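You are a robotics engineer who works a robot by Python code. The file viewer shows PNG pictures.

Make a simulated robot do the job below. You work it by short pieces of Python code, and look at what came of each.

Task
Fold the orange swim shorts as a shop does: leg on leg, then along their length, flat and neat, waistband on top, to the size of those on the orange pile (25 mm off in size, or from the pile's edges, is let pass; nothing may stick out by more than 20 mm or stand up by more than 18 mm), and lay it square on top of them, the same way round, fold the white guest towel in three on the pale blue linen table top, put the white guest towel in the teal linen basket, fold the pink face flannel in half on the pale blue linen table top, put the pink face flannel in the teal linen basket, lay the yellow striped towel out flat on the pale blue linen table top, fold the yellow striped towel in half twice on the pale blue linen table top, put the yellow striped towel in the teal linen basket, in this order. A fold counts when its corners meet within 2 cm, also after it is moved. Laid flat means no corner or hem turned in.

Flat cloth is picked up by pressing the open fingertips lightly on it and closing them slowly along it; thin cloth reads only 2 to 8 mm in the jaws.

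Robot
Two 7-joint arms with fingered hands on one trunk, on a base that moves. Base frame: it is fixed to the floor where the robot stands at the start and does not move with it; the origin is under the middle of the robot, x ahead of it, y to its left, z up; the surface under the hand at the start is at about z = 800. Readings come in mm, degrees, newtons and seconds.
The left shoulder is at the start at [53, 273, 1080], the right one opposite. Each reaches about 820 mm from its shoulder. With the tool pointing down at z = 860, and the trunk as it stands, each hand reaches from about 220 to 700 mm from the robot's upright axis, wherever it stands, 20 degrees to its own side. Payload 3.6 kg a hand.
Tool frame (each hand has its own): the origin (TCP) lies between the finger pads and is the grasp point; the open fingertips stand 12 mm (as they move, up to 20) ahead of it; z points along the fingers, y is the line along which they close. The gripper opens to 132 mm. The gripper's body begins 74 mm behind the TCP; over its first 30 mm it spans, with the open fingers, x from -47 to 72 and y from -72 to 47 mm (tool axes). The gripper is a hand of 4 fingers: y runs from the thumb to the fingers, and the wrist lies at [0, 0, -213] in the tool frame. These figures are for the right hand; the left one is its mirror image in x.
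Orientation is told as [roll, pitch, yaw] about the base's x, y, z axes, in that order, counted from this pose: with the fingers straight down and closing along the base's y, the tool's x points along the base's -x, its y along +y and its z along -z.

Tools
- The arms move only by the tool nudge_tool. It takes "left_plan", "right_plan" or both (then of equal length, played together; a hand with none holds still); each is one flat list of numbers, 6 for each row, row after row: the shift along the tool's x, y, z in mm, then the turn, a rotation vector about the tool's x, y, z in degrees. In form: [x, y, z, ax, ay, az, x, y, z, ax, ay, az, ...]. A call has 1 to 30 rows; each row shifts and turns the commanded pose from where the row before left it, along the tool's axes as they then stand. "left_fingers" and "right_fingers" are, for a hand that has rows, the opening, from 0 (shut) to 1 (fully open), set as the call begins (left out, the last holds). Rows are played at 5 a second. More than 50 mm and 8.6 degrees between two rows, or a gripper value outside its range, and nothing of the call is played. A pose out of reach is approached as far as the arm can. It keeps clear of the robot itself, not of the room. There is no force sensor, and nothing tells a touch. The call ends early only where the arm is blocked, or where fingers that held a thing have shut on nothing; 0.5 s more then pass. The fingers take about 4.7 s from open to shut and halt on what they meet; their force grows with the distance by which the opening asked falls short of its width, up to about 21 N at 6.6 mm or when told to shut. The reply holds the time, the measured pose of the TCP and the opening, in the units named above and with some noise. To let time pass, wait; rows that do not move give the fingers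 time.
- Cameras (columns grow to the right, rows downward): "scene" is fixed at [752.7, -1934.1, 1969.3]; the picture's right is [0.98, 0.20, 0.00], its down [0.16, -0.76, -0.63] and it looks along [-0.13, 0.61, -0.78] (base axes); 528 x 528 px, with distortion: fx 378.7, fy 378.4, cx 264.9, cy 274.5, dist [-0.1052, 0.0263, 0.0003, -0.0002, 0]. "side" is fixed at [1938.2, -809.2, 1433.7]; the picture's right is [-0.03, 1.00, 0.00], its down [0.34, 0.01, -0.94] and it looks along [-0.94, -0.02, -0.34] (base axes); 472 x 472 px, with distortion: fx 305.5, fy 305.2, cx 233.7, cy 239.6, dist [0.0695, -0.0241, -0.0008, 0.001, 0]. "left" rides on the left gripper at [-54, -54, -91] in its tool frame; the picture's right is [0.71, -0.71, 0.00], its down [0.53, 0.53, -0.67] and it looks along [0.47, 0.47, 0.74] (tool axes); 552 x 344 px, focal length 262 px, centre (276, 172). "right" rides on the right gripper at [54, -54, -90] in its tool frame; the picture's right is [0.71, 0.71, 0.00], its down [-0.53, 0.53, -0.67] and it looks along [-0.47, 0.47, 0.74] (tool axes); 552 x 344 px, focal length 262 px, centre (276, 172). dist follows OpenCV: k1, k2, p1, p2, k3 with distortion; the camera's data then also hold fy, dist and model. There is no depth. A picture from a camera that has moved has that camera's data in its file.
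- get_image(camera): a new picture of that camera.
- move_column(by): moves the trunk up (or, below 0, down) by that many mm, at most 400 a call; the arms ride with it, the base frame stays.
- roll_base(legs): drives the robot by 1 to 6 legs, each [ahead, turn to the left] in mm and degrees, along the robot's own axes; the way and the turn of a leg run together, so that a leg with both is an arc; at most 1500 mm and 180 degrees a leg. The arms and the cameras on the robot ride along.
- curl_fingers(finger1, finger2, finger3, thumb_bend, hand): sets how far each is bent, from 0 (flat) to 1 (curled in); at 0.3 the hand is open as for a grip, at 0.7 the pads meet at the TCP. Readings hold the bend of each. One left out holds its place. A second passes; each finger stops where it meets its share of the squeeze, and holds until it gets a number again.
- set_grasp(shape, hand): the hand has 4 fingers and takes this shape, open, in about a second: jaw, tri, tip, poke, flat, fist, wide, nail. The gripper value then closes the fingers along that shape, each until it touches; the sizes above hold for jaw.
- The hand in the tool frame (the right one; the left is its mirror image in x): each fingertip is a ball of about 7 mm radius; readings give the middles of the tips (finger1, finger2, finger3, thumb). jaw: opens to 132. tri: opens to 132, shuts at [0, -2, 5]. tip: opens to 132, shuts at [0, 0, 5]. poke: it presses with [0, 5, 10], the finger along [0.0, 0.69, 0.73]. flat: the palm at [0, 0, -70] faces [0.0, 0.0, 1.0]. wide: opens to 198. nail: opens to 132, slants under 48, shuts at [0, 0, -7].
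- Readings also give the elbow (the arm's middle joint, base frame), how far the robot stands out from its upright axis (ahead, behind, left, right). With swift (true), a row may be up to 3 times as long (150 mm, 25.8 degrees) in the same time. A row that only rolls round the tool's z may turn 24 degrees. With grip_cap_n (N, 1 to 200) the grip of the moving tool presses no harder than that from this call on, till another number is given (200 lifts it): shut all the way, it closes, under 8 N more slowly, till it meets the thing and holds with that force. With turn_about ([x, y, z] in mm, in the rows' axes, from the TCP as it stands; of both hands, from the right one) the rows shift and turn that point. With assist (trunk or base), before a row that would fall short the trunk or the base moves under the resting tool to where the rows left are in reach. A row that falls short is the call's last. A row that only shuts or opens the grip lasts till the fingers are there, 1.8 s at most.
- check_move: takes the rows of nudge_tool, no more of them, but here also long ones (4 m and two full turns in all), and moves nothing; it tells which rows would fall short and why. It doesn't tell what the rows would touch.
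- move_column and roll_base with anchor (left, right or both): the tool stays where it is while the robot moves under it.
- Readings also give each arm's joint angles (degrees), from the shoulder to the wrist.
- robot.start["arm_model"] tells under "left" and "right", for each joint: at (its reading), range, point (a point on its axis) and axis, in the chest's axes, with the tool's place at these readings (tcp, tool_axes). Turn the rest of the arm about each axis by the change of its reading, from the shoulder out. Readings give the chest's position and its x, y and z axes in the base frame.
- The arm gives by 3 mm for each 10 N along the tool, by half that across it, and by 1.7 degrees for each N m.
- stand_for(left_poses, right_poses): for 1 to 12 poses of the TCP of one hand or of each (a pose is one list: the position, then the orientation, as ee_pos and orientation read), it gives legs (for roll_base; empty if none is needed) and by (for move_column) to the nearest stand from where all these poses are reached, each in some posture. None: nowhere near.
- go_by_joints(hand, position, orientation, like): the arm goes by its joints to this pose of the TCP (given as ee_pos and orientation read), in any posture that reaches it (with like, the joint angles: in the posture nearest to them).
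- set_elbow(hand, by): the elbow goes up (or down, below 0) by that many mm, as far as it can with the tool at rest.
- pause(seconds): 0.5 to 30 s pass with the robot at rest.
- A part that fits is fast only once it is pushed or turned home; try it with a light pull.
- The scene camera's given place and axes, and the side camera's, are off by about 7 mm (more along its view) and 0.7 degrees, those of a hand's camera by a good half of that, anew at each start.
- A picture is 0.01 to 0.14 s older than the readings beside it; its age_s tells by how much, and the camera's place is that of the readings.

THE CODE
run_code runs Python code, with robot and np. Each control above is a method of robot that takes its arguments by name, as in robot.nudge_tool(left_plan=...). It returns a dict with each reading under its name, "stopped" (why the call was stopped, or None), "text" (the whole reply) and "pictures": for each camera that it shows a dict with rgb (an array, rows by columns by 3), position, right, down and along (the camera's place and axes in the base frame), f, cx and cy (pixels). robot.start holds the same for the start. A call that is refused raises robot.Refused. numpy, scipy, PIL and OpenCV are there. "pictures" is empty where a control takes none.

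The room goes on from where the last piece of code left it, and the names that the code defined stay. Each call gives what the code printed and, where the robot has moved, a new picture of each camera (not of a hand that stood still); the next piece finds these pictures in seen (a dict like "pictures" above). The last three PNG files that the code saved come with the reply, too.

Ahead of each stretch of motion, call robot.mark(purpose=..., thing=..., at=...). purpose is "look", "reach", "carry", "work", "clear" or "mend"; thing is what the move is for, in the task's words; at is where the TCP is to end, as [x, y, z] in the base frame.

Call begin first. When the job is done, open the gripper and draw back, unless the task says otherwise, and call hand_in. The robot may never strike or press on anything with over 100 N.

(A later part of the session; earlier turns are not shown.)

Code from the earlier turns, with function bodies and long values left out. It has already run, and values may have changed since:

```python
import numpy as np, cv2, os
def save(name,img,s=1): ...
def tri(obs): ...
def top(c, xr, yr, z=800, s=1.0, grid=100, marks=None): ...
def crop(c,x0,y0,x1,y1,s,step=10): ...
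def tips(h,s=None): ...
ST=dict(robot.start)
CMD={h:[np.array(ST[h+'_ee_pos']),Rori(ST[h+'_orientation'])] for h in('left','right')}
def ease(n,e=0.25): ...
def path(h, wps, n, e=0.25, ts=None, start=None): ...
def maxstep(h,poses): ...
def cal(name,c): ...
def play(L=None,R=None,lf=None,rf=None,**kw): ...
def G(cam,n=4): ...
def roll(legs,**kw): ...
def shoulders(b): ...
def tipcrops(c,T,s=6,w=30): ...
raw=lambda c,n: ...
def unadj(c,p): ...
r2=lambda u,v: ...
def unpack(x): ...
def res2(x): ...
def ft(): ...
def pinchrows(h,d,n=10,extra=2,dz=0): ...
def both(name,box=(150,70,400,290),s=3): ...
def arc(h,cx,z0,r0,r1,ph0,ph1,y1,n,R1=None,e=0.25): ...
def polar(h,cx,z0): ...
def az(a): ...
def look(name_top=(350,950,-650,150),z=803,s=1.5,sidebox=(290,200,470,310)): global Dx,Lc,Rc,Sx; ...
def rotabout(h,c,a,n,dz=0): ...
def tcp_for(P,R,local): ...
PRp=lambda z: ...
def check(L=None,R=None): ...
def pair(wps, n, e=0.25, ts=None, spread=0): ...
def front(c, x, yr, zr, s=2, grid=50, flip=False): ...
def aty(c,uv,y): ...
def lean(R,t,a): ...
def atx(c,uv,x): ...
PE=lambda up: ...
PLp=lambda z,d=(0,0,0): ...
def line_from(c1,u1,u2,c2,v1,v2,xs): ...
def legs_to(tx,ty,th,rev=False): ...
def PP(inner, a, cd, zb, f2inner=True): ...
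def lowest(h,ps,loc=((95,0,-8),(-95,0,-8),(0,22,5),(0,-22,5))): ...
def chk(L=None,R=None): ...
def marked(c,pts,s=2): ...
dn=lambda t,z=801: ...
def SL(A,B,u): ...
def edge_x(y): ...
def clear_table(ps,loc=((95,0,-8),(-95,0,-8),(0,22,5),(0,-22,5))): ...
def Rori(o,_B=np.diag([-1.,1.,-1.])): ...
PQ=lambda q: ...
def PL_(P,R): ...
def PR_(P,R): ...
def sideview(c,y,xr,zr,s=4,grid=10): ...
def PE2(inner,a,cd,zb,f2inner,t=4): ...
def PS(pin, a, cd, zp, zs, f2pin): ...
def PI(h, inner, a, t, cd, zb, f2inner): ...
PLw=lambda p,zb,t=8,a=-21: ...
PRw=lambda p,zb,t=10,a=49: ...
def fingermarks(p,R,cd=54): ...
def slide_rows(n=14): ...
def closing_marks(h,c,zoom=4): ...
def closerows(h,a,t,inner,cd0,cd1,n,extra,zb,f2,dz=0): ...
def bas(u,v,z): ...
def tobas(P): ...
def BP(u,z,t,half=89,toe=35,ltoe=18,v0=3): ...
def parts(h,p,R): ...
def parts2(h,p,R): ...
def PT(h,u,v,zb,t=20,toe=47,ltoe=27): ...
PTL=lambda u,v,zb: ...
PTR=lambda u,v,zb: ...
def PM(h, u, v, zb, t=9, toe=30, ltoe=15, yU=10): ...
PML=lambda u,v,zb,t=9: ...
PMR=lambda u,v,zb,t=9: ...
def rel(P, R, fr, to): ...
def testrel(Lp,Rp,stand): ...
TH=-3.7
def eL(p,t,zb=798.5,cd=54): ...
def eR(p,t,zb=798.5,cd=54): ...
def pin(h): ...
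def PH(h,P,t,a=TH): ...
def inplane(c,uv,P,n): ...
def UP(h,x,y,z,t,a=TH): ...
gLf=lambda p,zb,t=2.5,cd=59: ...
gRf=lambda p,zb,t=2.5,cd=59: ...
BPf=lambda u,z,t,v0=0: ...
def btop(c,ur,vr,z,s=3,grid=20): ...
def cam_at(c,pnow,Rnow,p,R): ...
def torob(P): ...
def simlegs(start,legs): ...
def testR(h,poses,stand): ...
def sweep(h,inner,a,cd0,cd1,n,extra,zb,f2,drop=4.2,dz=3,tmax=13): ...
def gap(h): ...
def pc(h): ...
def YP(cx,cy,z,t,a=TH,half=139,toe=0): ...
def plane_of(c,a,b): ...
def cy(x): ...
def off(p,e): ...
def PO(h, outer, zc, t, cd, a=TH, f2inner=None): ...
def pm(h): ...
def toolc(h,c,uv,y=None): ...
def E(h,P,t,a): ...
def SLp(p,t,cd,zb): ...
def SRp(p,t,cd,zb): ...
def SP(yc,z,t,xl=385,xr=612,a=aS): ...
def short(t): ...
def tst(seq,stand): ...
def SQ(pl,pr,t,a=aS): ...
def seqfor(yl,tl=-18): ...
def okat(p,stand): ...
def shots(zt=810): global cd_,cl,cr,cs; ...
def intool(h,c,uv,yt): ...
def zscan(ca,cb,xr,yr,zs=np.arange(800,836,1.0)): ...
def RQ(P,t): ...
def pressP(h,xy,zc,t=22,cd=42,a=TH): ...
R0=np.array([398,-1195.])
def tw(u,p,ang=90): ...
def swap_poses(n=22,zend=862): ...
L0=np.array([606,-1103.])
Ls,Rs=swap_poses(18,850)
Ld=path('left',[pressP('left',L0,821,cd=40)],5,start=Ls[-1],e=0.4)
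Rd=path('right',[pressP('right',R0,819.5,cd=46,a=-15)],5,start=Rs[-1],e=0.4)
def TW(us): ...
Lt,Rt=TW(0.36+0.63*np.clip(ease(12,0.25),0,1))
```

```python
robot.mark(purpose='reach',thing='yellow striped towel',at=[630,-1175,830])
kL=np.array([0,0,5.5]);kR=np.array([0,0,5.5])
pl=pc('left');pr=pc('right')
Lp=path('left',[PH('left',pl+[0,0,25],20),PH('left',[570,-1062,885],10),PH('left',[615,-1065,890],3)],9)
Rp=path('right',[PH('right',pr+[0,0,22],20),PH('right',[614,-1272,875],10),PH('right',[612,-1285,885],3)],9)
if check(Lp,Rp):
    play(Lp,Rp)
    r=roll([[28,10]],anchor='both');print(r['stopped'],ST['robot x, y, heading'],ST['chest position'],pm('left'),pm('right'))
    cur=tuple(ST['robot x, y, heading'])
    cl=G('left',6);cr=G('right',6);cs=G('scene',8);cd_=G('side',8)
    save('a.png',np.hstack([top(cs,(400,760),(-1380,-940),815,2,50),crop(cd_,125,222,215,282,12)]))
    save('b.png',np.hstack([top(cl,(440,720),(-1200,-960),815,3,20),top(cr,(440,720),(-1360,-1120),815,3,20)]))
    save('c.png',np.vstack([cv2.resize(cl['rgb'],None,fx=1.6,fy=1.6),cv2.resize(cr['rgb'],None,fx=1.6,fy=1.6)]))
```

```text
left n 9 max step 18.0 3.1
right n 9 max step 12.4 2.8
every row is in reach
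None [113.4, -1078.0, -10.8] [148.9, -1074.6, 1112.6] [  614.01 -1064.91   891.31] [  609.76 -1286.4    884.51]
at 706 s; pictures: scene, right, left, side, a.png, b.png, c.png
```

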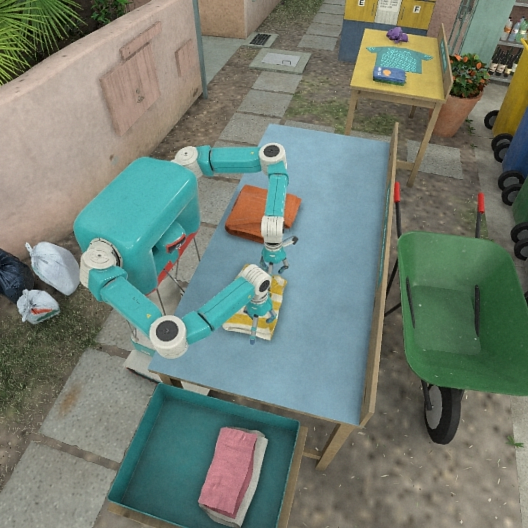

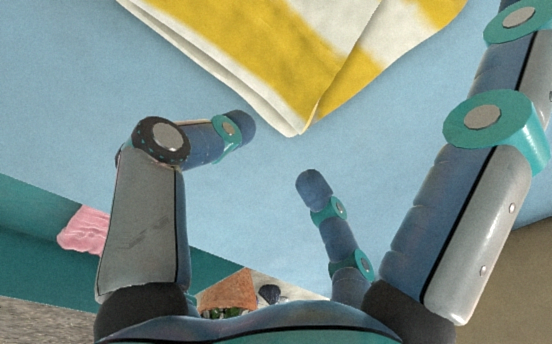

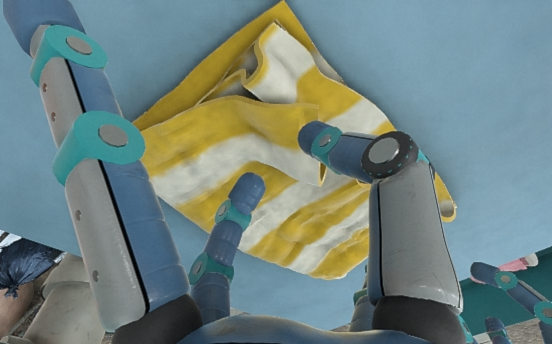

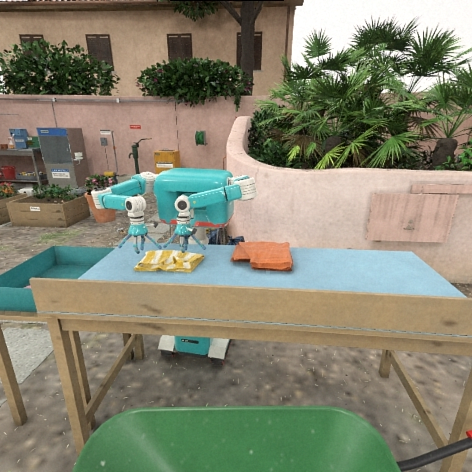

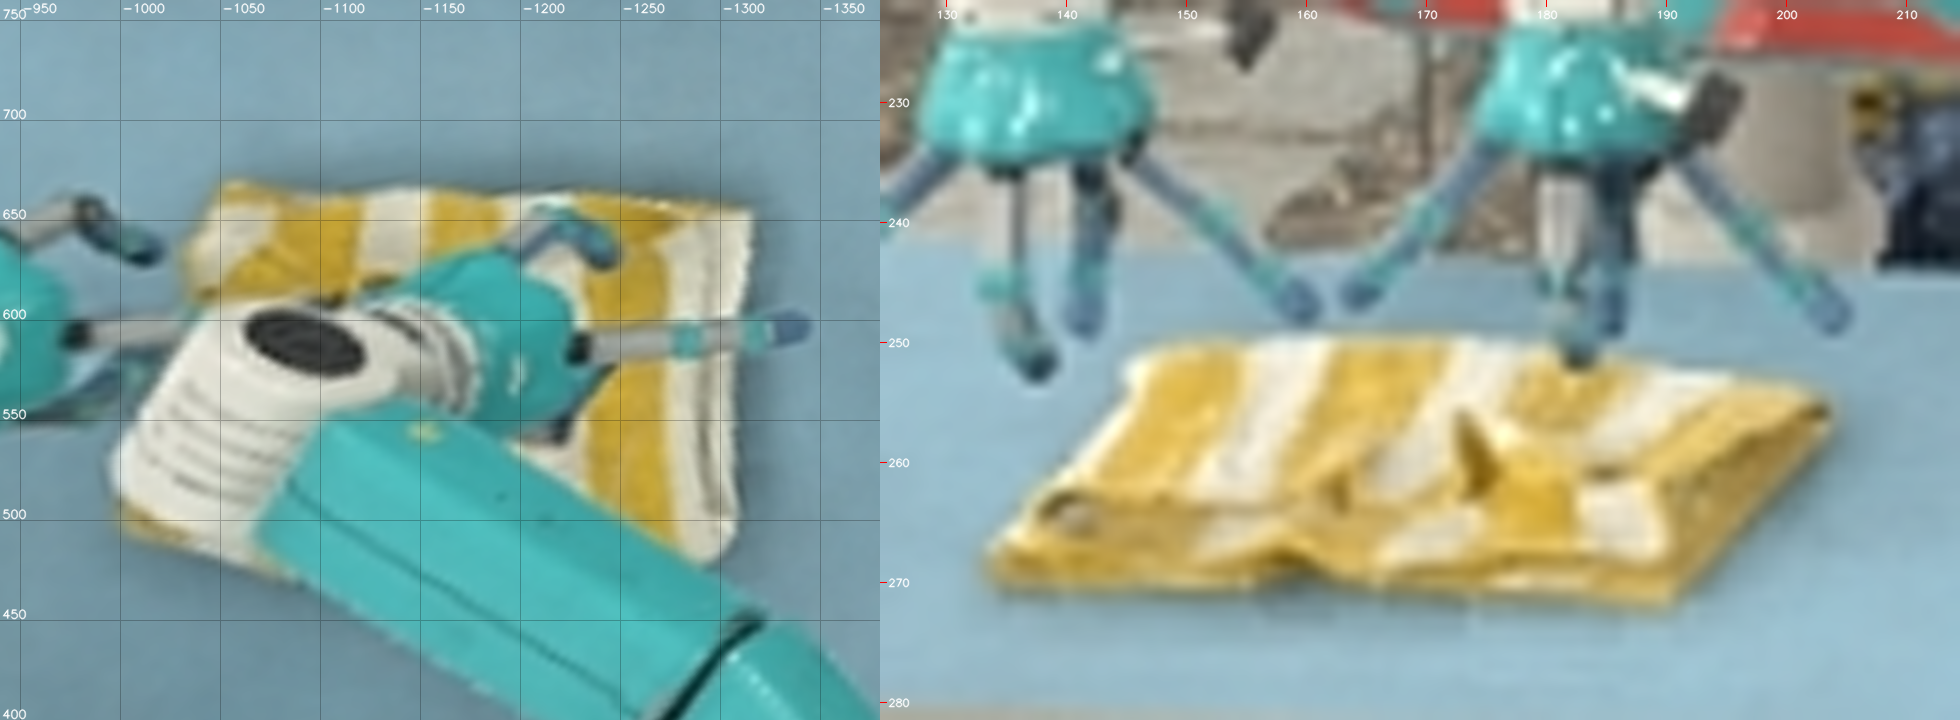

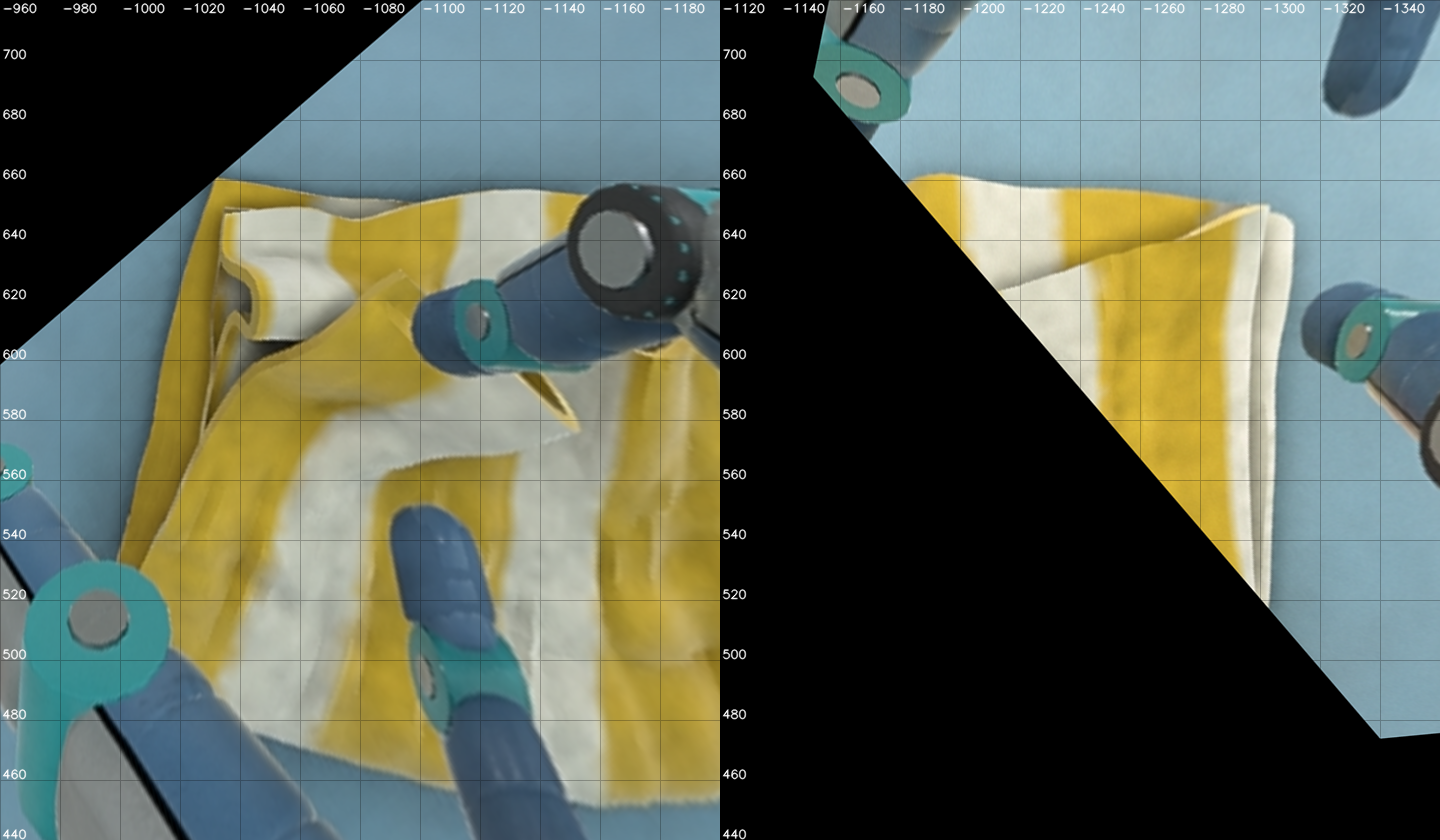

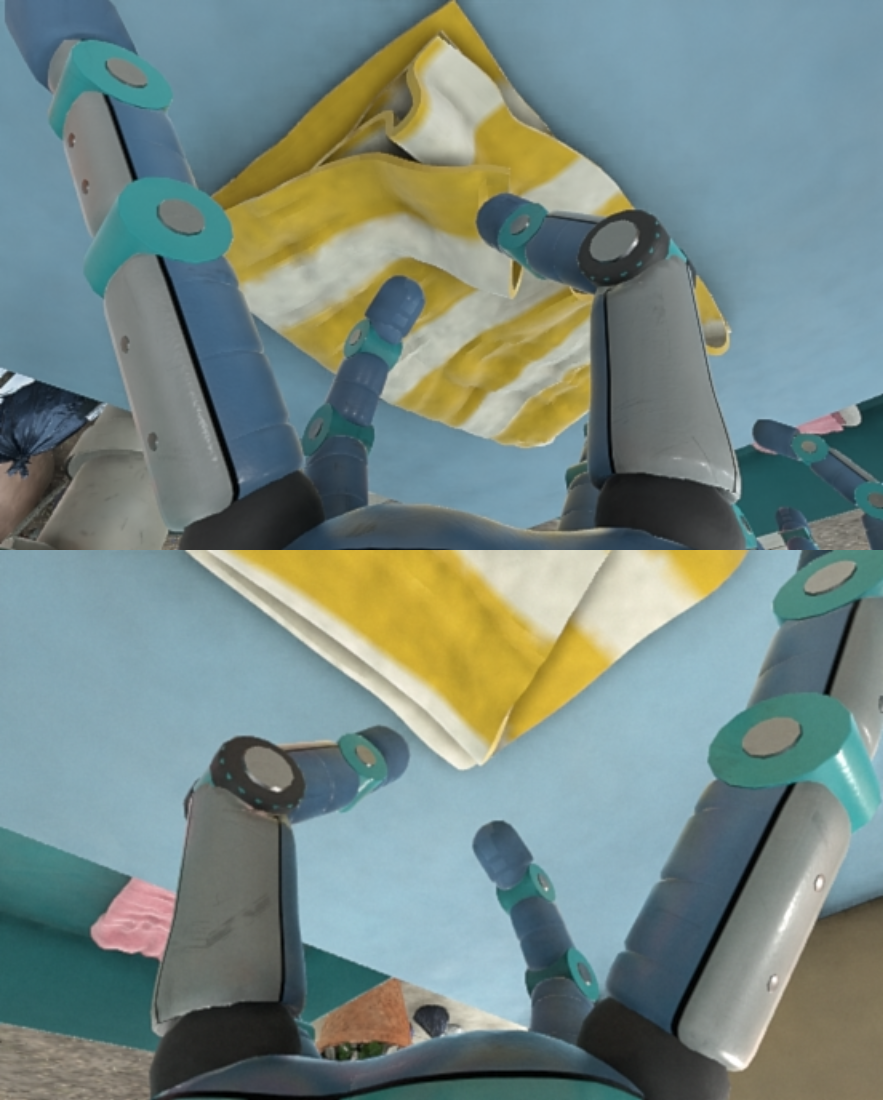

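```python
cl=G('left',10);cd_=G('side',16)
save('a.png',crop(cl,180,0,390,200,5))
save('b.png',crop(cd_,160,248,208,276,24,5))
print(cl['position'])
```

```text
[  667.96 -1010.65   988.58]
at 706 s; pictures: a.png, b.png
```

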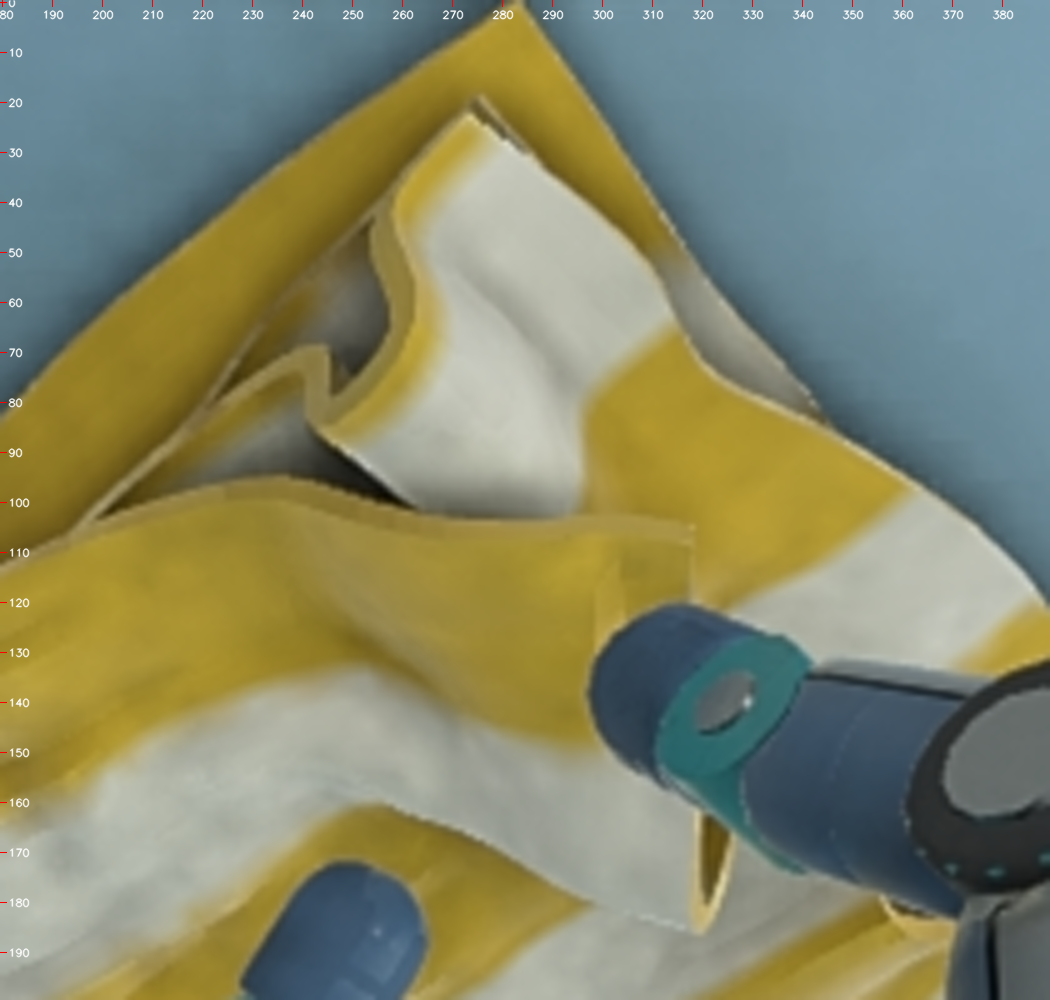

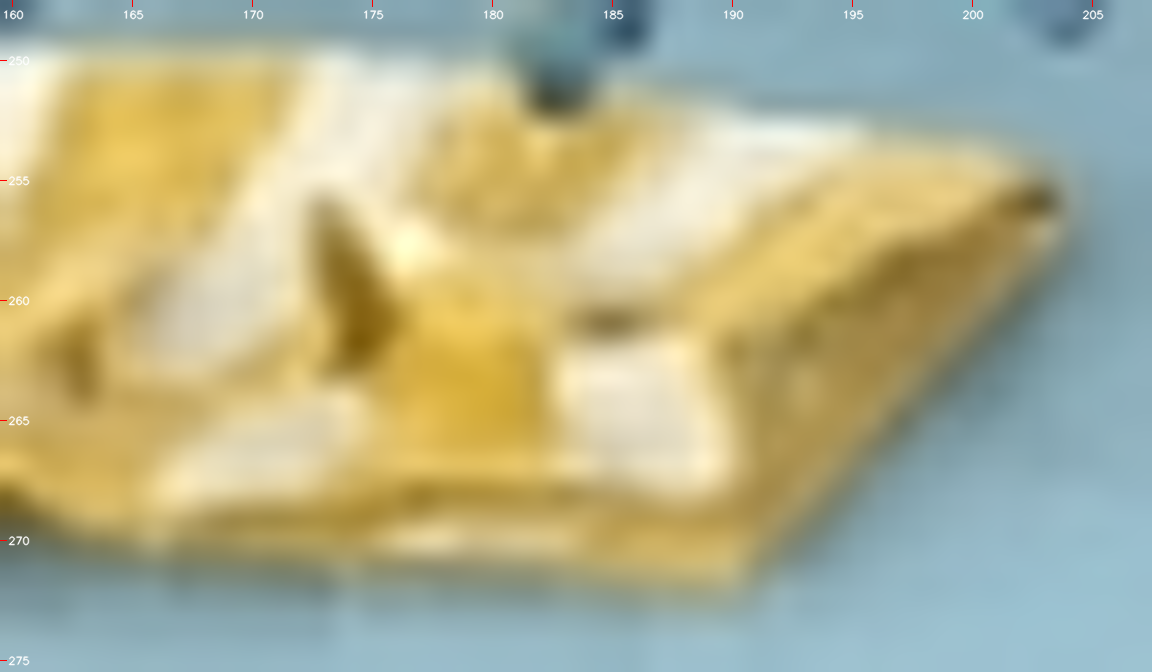

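```python
cl0=cl
robot.mark(purpose='mend',thing='yellow striped towel',at=[620,-1050,842])
Lp=path('left',[PO('left',[612,-1092],864,16,40,a=12)],6)
if check(Lp,None):
    play(Lp,None)
    print(tips('left',ST).round(1))
    cl=G('left',8)
    save('a.png',crop(cl,150,20,400,240,4))
    save('b.png',np.hstack([top(cl0,(540,680),(-1160,-1000),835,4,10),top(cl,(540,680),(-1160,-1000),835,4,10)]))
```

```text
left n 6 max step 7.0 3.9
every row is in reach
[[  608.6  -995.6   881.5]
 [  611.5 -1091.3   863.4]
 [  647.8 -1177.9   880.2]
 [  650.1 -1082.5   875.2]]
at 708 s; pictures: scene, left, side, a.png, b.png
```

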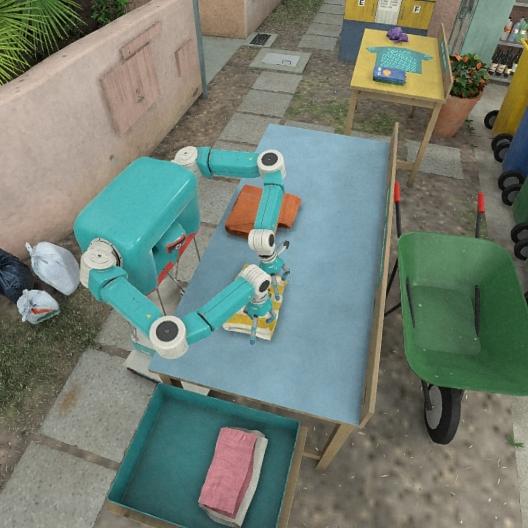

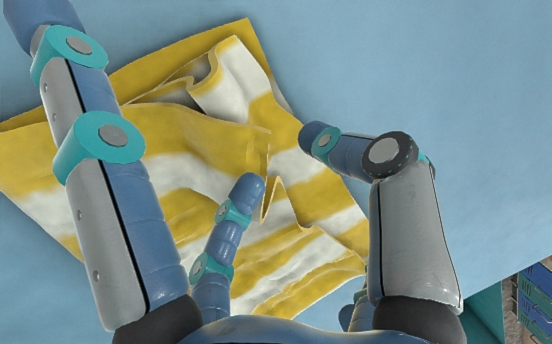

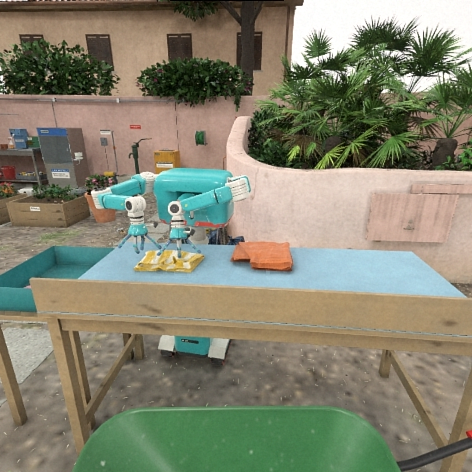

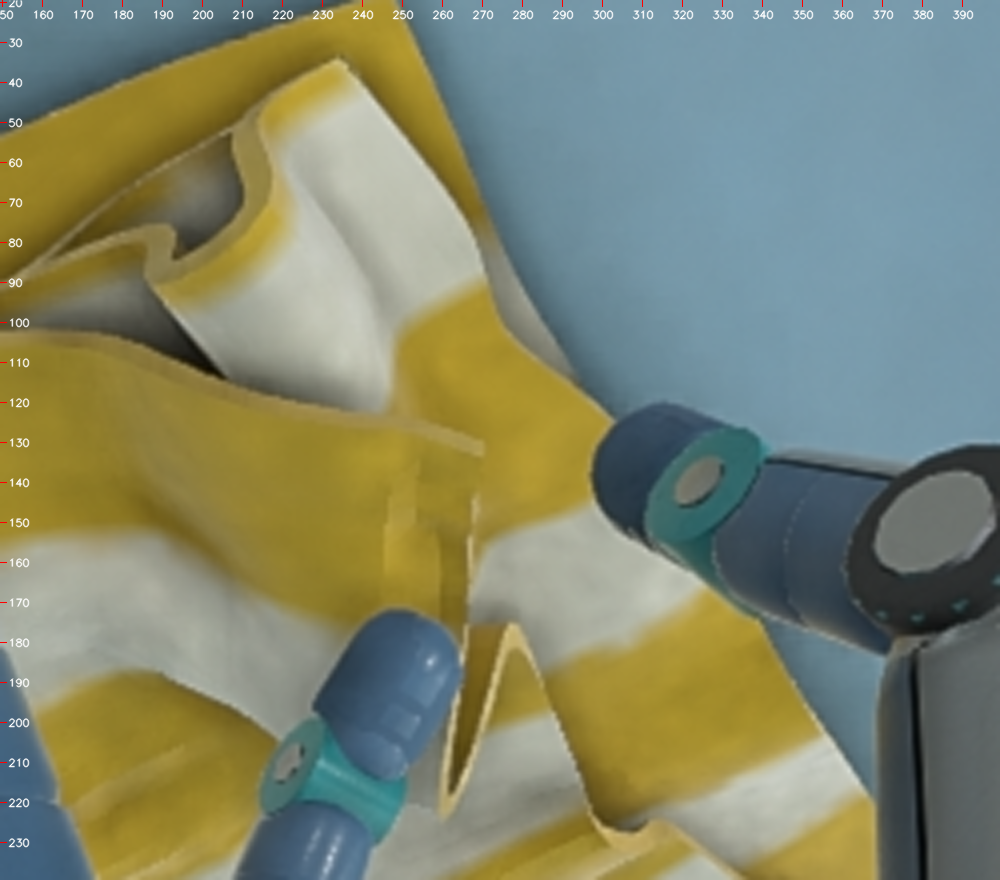

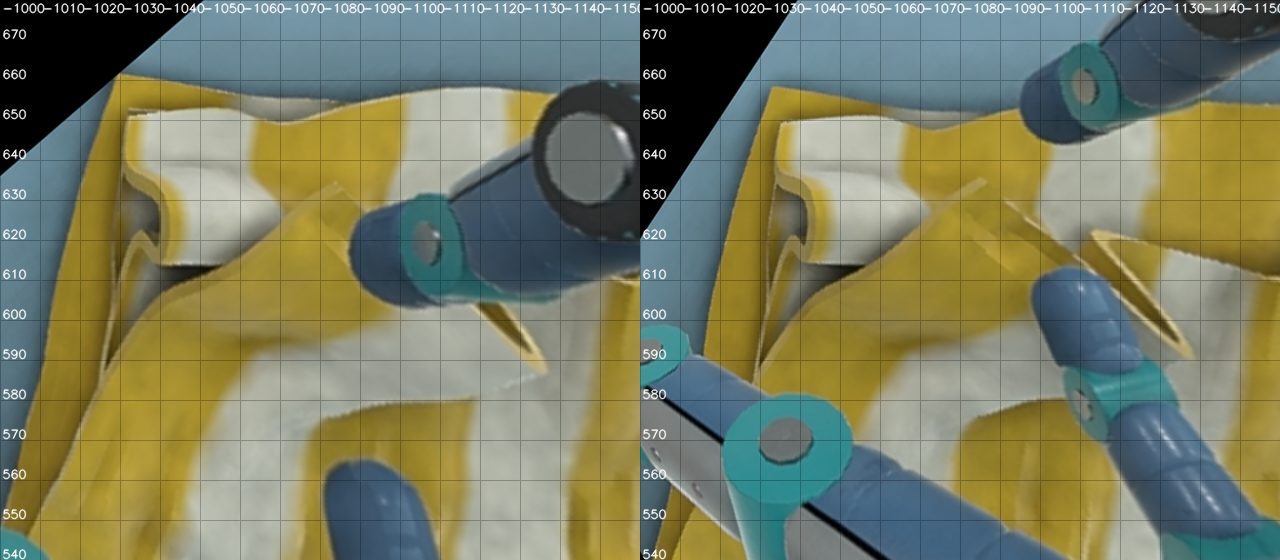

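```python
for n,a_,b_ in[('C1',[283.5,0],[247,17.5]),('C3',[273,22],[234,34.5]),('C4',[318,105],[270,131]),('peak',[319,186],[260,224]),('crest',[242,85],[186.5,88]),('foot',[244,69],[192,76]),('front',[263,60],[218,66]),('stripe3',[315,65],[271,89])]:
    X,e=tri([(cl0,a_),(cl,b_)]);print(n,X.round(1),e)
```

```text
C1 [  660.7 -1034.3   804.4] [0.8, 0.8]
C3 [  649.2 -1035.8   814.7] [1.0, 1.0]
C4 [  635.5 -1082.7   839. ] [0.8, 0.8]
peak [  602.5 -1112.5   864.9] [0.8, 0.8]
crest [  615.8 -1039.3   839.2] [0.7, 0.7]
foot [  617.8 -1038.4   818.6] [1.0, 1.0]
front [  634.1 -1040.3   837.7] [0.9, 0.9]
stripe3 [  649.2 -1068.7   824.4] [0.6, 0.6]
at 708 s; pictures: none, as the robot has not moved
```

```python
W=[PO('left',[613,-1086],843,16,40,a=12),PO('left',[615,-1072],841,16,40,a=9),PO('left',[622,-1044],841,16,40,a=4)]
Lp=path('left',W[:1],3,e=0.4)+path('left',W[1:],7,start=W[0])
if check(Lp,None):
    play(Lp,None)
    print(tips('left',ST).round(1))
    cl1=cl;cl=G('left',8)
    save('a.png',crop(cl,150,40,420,280,4))
    save('b.png',top(cl,(540,680),(-1180,-990),835,4,10))
```

```text
left n 10 max step 9.4 1.4
every row is in reach
[[  631.9  -948.2   859. ]
 [  621.1 -1043.4   841.2]
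 [  644.7 -1134.2   858.3]
 [  660.6 -1040.2   853. ]]
at 710 s; pictures: scene, left, side, a.png, b.png
```

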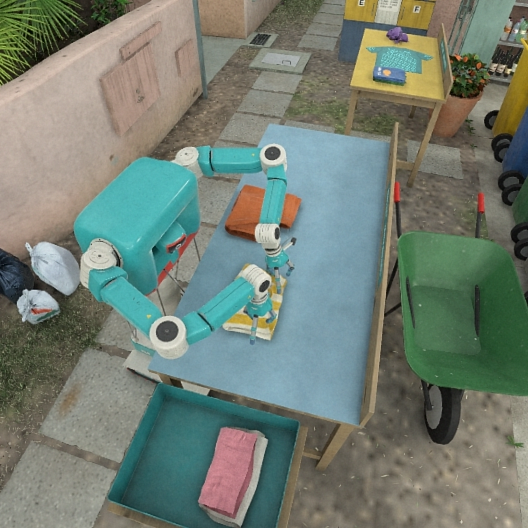

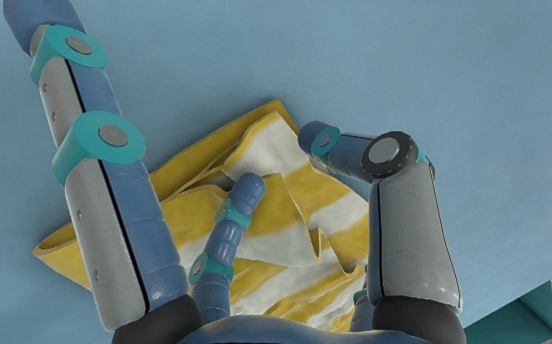

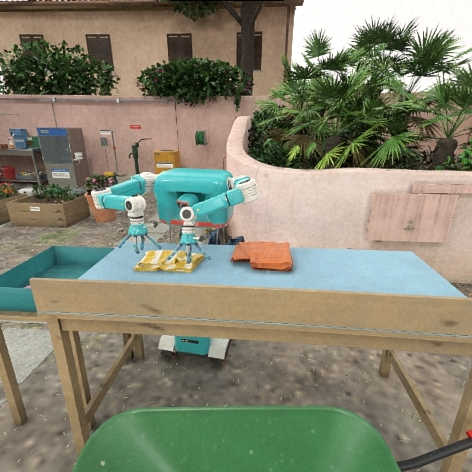

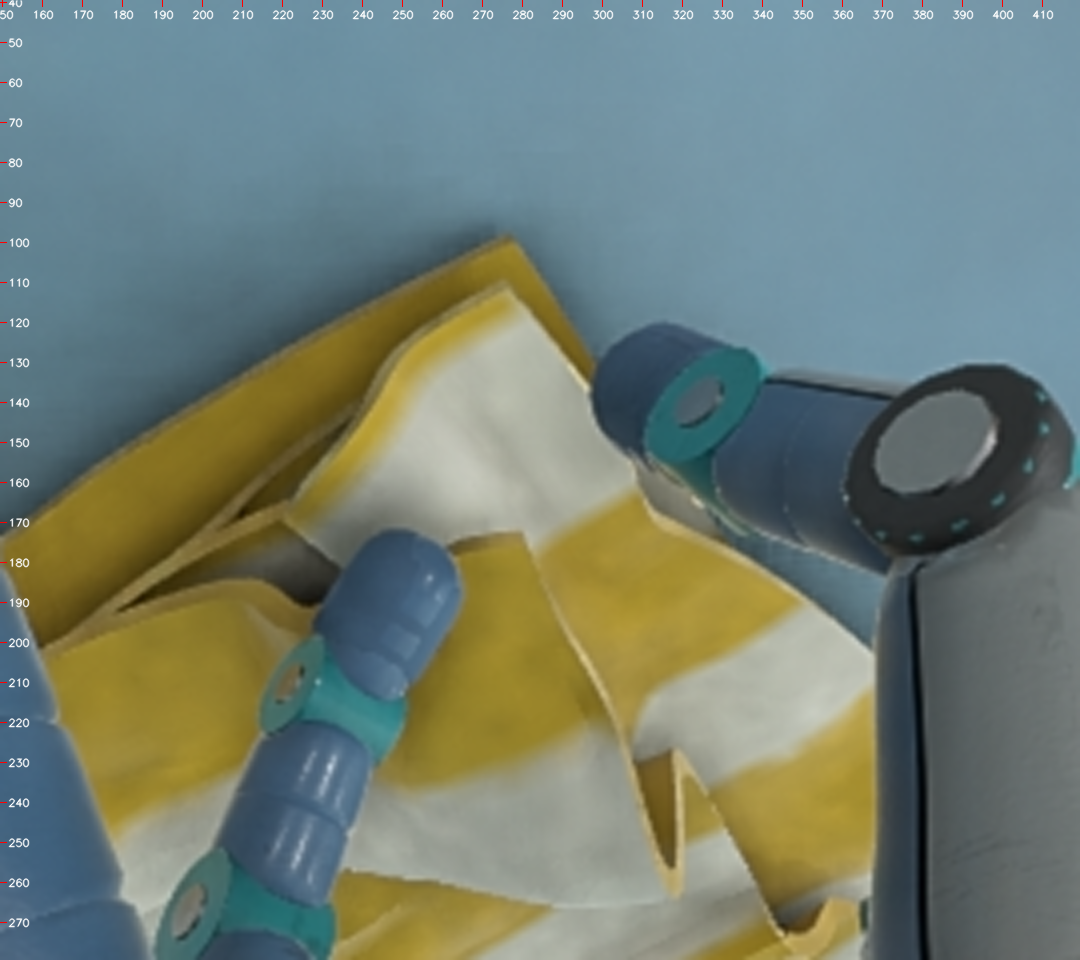

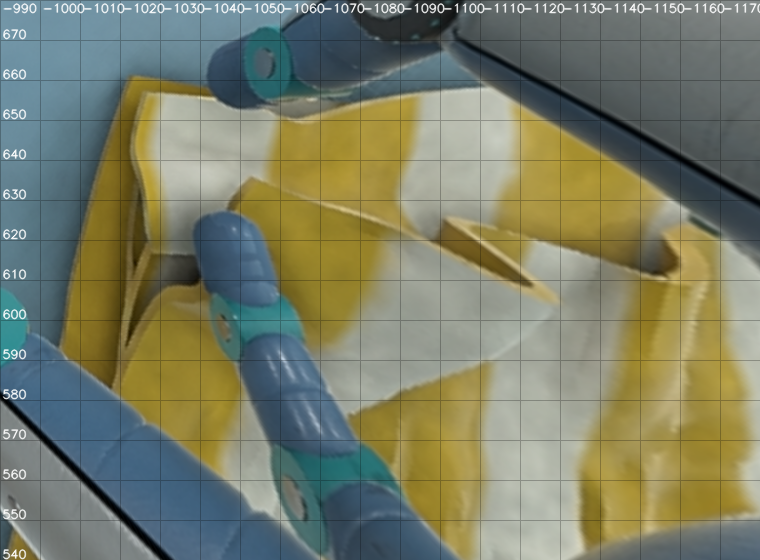

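```python
robot.mark(purpose='reach',thing='yellow striped towel',at=[625,-1170,835])
A_=TH+180
W=[PO('left',[626,-1032],840,16,40,a=2)]
PLh=PI('left',[611,-1066],A_,12,56,858,False);PRh=PI('right',[606,-1277],A_,7,46,846,False)
print(np.degrees(np.arctan2(PLh[1][1,1],PLh[1][0,1])),np.degrees(np.arctan2(CMD['left'][1][1,1],CMD['left'][1][0,1])),np.degrees(np.arctan2(PRh[1][1,1],PRh[1][0,1])),np.degrees(np.arctan2(CMD['right'][1][1,1],CMD['right'][1][0,1])))
```

```text
-3.6999999999999846 -176.0 -3.6999999999999837 -3.812933393349962
at 710 s; pictures: none, as the robot has not moved
```

```python
AL=TH+180+6
PLh=PI('left',[610,-1066],AL,14,56,856,True);PRh=PI('right',[606,-1280],A_,7,46,843,False)
Wl=[PO('left',[626,-1033],840,16,40,a=2),PO('left',[624,-1034],858,12,42,a=2),PLh]
Lp=path('left',Wl[:1],2,e=0)+path('left',Wl[1:],9,start=Wl[0]);Rp=path('right',[PRh],11)
if check(Lp,Rp):
    play(Lp[:3],Rp[:3]);play(Lp[3:],Rp[3:],0.32,None)
    print(tips('left',ST).round(1),tips('right',ST).round(1),gap('left'))
    cl2=cl;cl=G('left',8);cr0=cr;cr=G('right',8);cd_=G('side',12)
    save('a.png',np.hstack([crop(cl,150,20,400,240,3),crop(cr,170,20,420,240,3)]))
    save('b.png',np.hstack([top(cl,(540,680),(-1160,-1000),830,4,10),top(cr,(540,680),(-1330,-1200),824,4,10)]))
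    save('c.png',crop(cd_,128,248,208,276,16,5))
```

```text
left n 11 max step 10.0 3.9
right n 11 max step 4.6 1.1
every row is in reach
[[  637.9  -969.1   867.6]
 [  611.8 -1063.9   860.7]
 [  644.4 -1157.4   867.7]
 [  664.9 -1062.3   848.7]] [[  636.2 -1186.3   861.6]
 [  650.4 -1283.3   843.9]
 [  624.9 -1377.7   862. ]
 [  606.1 -1280.4   849.7]] 54.4
at 715 s; pictures: scene, right, left, side, a.png, b.png, c.png
```

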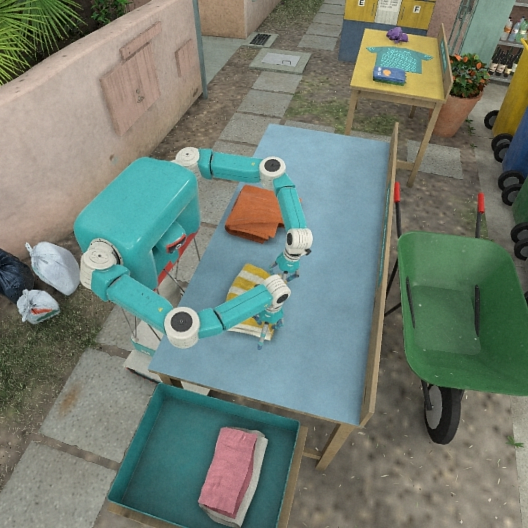

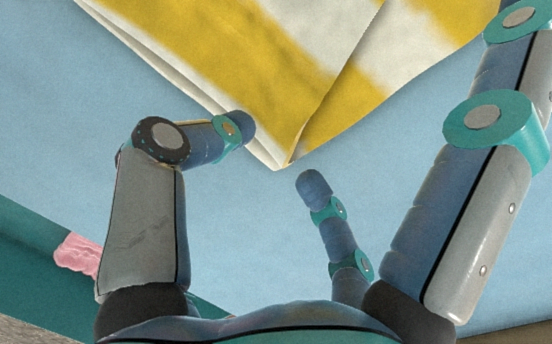

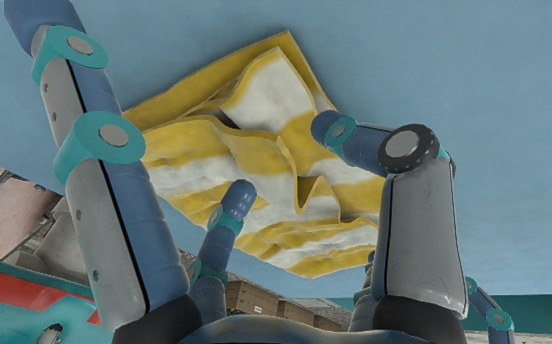

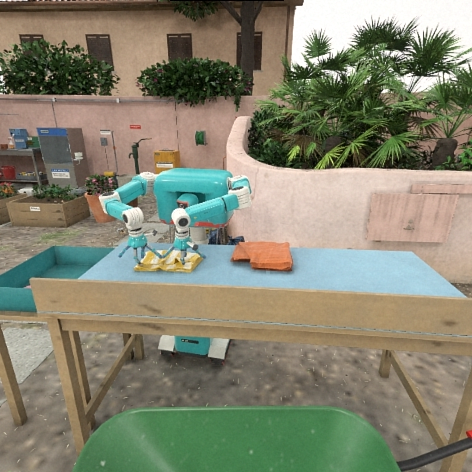

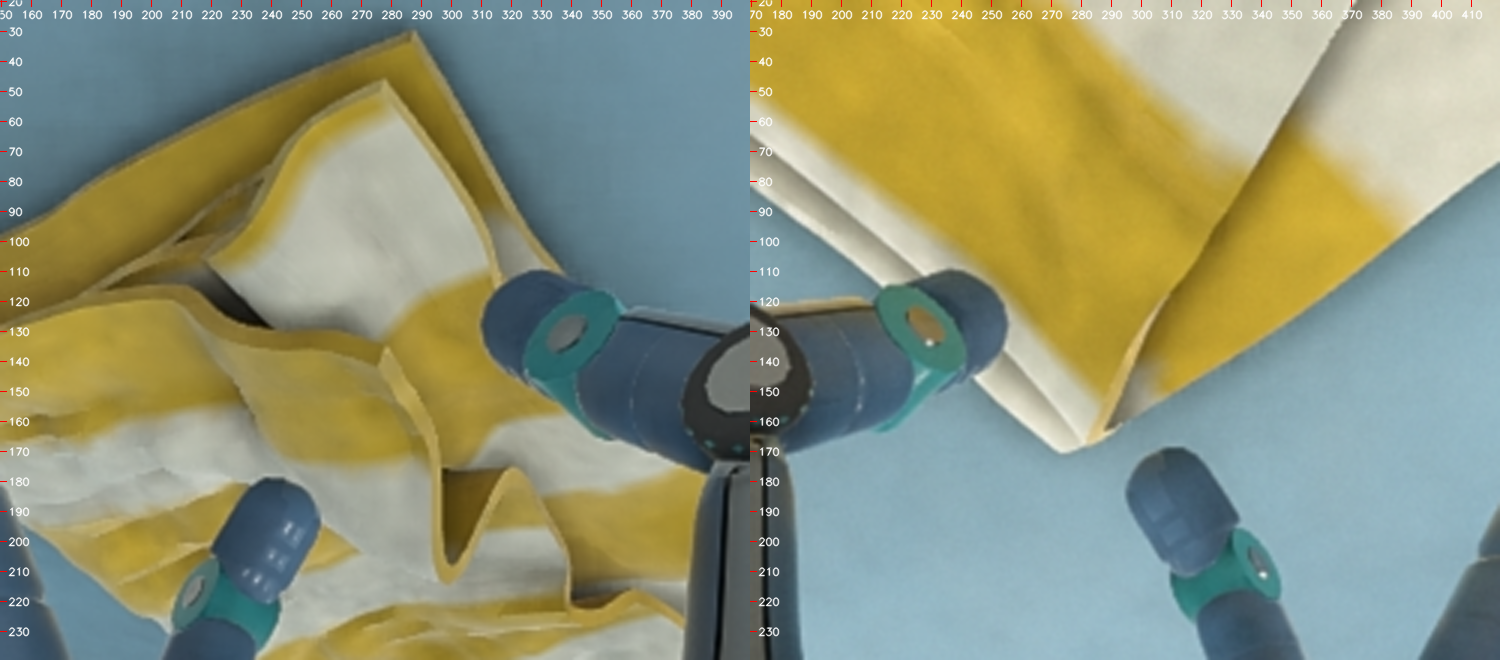

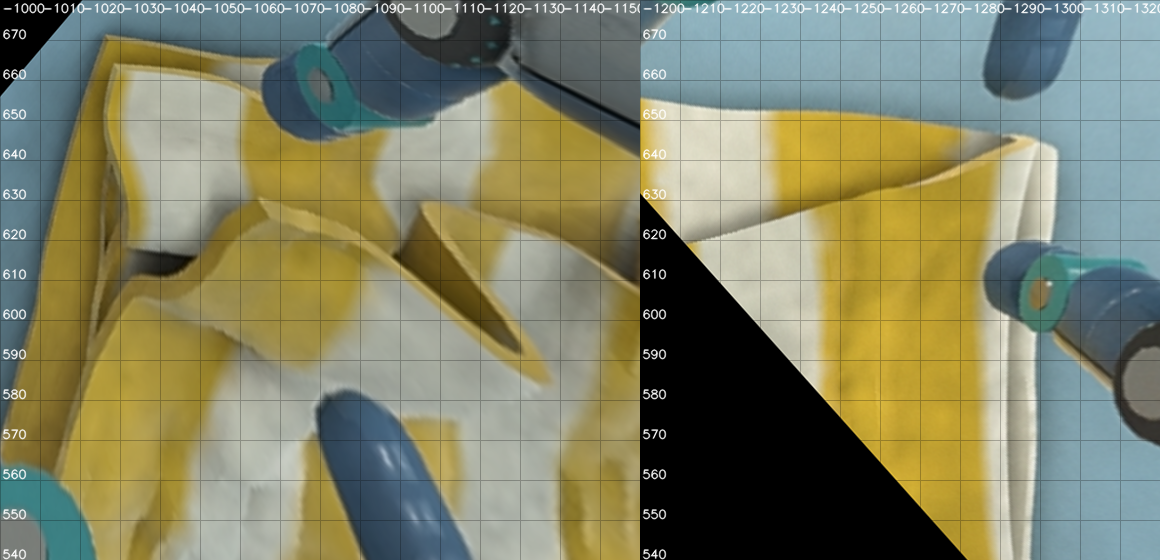

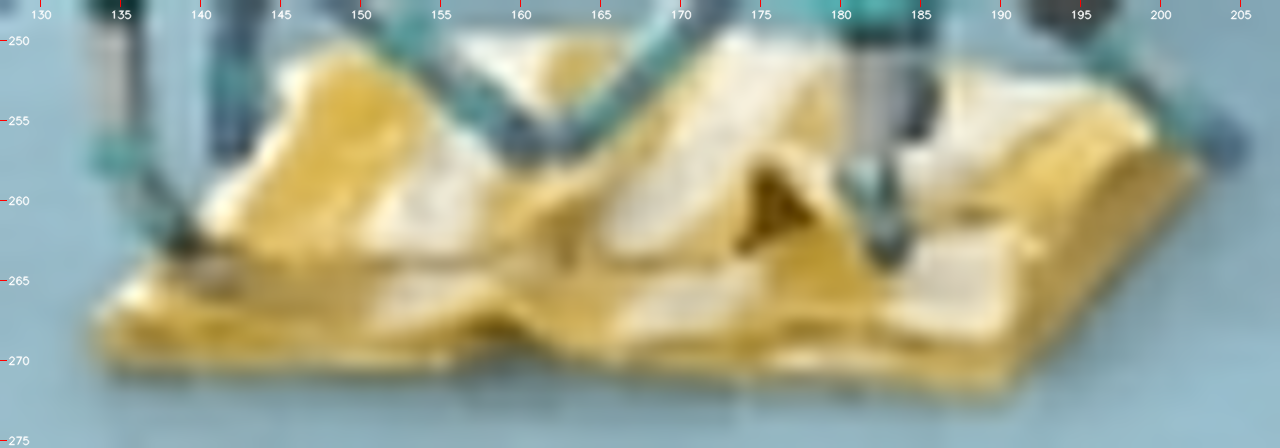

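```python
robot.mark(purpose='reach',thing='yellow striped towel',at=[612,-1275,826])
ir=[605,-1274]
P=PI('right',ir,A_,2.5,46,818,False)
Rp=path('right',[P],4,e=0.4)
Rs_=sweep('right',ir,A_,46,15,6,3,818,False,drop=2,dz=0,tmax=8)
if check(None,Rp+Rs_):
    play(None,Rp);print(tips('right',ST).round(1));c1_=G('right',4)
    play(None,Rs_,None,0)
    print(tips('right',ST).round(1),gap('right'),ST['right_fingertips'])
    cr=G('right',8);cd_=G('side',12)
    save('a.png',np.hstack([crop(c1_,170,40,420,260,3),crop(cr,170,40,420,260,3)]))
    save('c.png',crop(cd_,128,248,208,276,16,5))
```

```text
right n 13 max step 7.7 2.0
every row is in reach
[[  634.5 -1180.3   838.9]
 [  649.8 -1277.5   822.5]
 [  622.9 -1371.8   839. ]
 [  605.3 -1274.4   825. ]]
[[  620.  -1182.6   835.3]
 [  615.5 -1275.9   820.2]
 [  607.3 -1368.5   836.1]
 [  607.5 -1274.7   824. ]] 8.9 [[93.1, 0.3, -6.2], [-0.3, 4.0, 8.8], [-93.3, -0.1, -6.3], [0.4, -4.5, 6.1]]
at 719 s; pictures: scene, right, side, a.png, c.png
```

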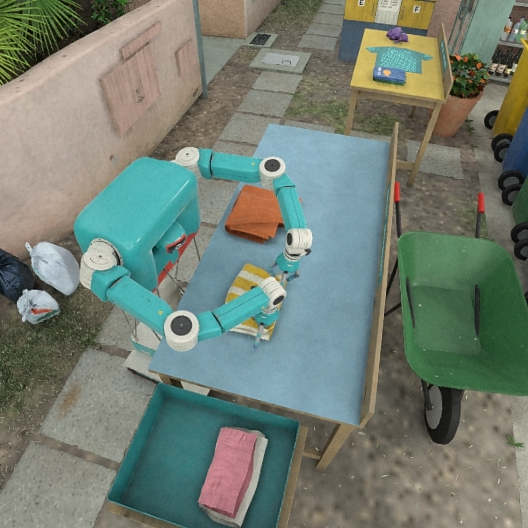

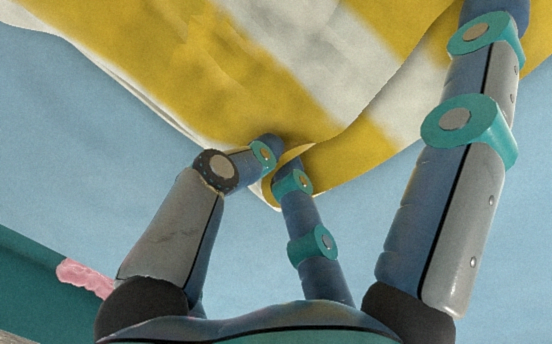

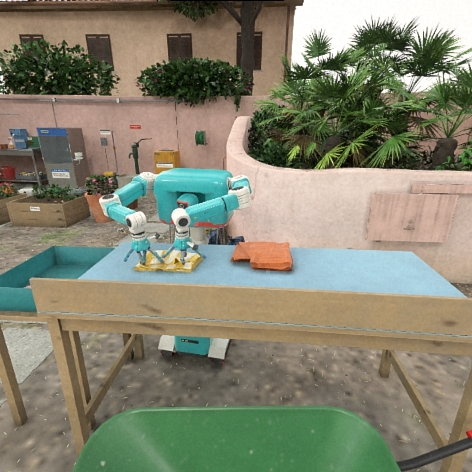

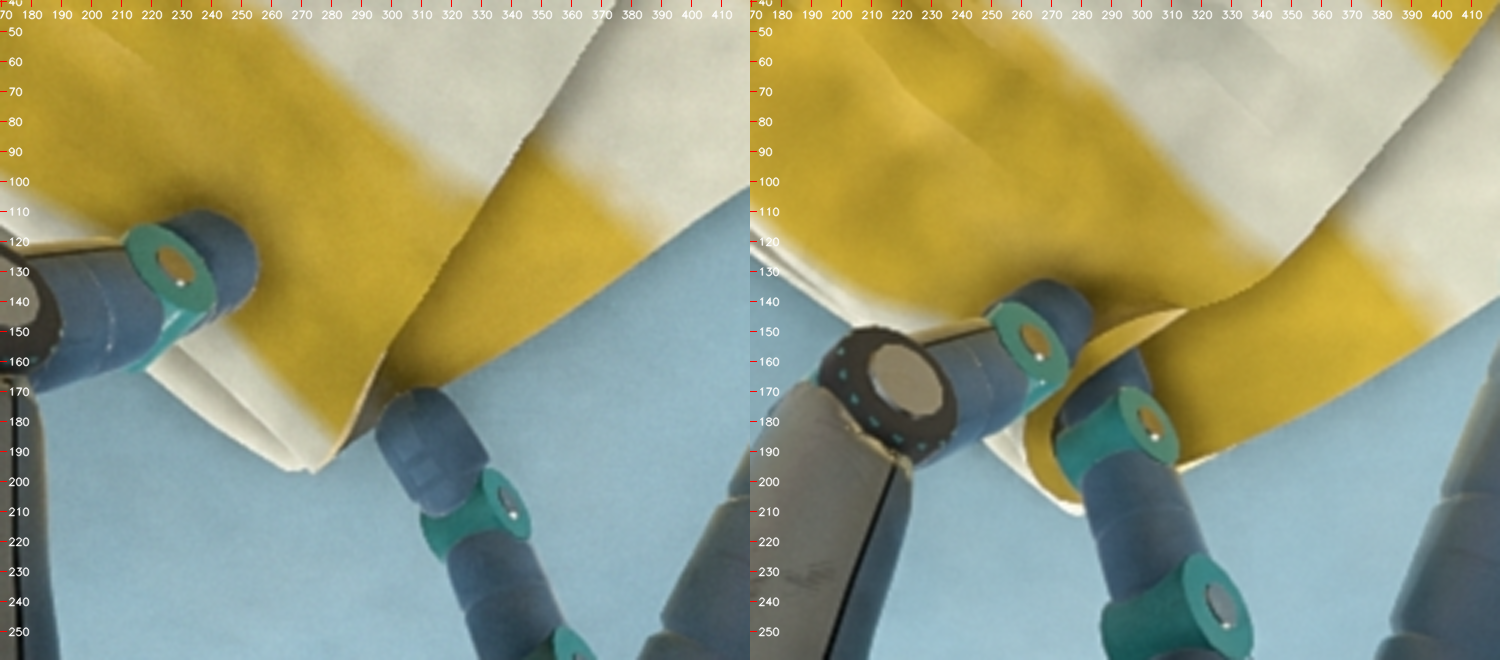

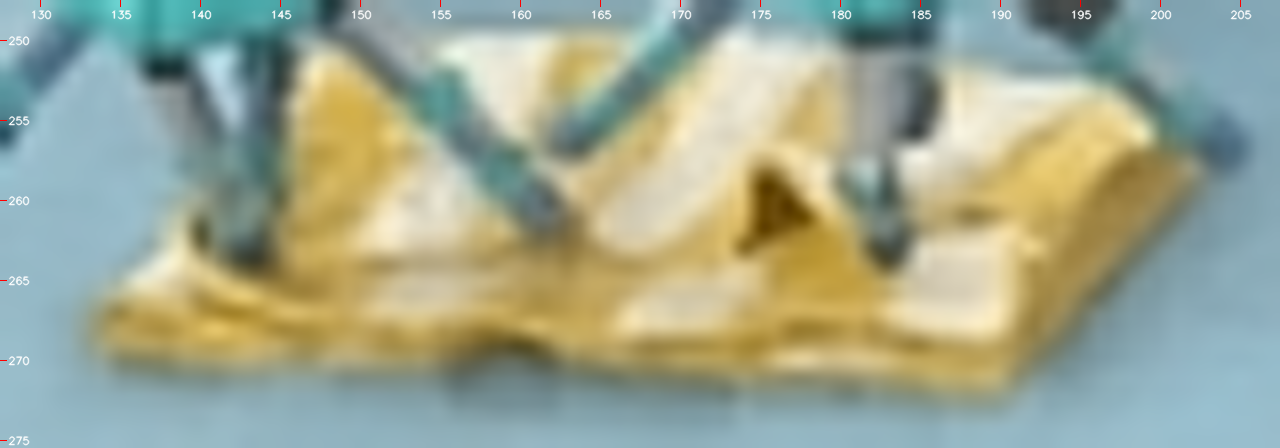

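```python
robot.mark(purpose='reach',thing='yellow striped towel',at=[614,-1066,838])
il=[607,-1066]
P0=PI('left',il,AL,21,62,836,True)
Lp=path('left',[PI('left',[608,-1066],AL,18,60,848,True),P0],5,e=0.3)
def scoopL(n=8,extra=3):
    out=[]
    for i in range(n+extra):
        u=min(1,(i+1)/n);cd=62+(17-62)*u;t=min(27,np.degrees(np.arcsin(min(1,22.3/cd))))
        out.append(PI('left',il,AL,t,cd,836,True))
    return out
if check(Lp+scoopL(),None):
    play(Lp,None,0.365)
    print(tips('left',ST).round(1),gap('left'))
    cl2=cl;cl=G('left',8);cd_=G('side',12)
    save('a.png',crop(cl,150,20,420,260,4))
    save('c.png',crop(cd_,160,248,208,276,24,5))
```

```text
left n 16 max step 7.5 2.8
every row is in reach
[[  637.9  -969.4   843.6]
 [  607.3 -1064.9   841.2]
 [  643.7 -1157.8   842.1]
 [  665.  -1062.3   819.9]] 61.5
at 720 s; pictures: scene, left, side, a.png, c.png
```

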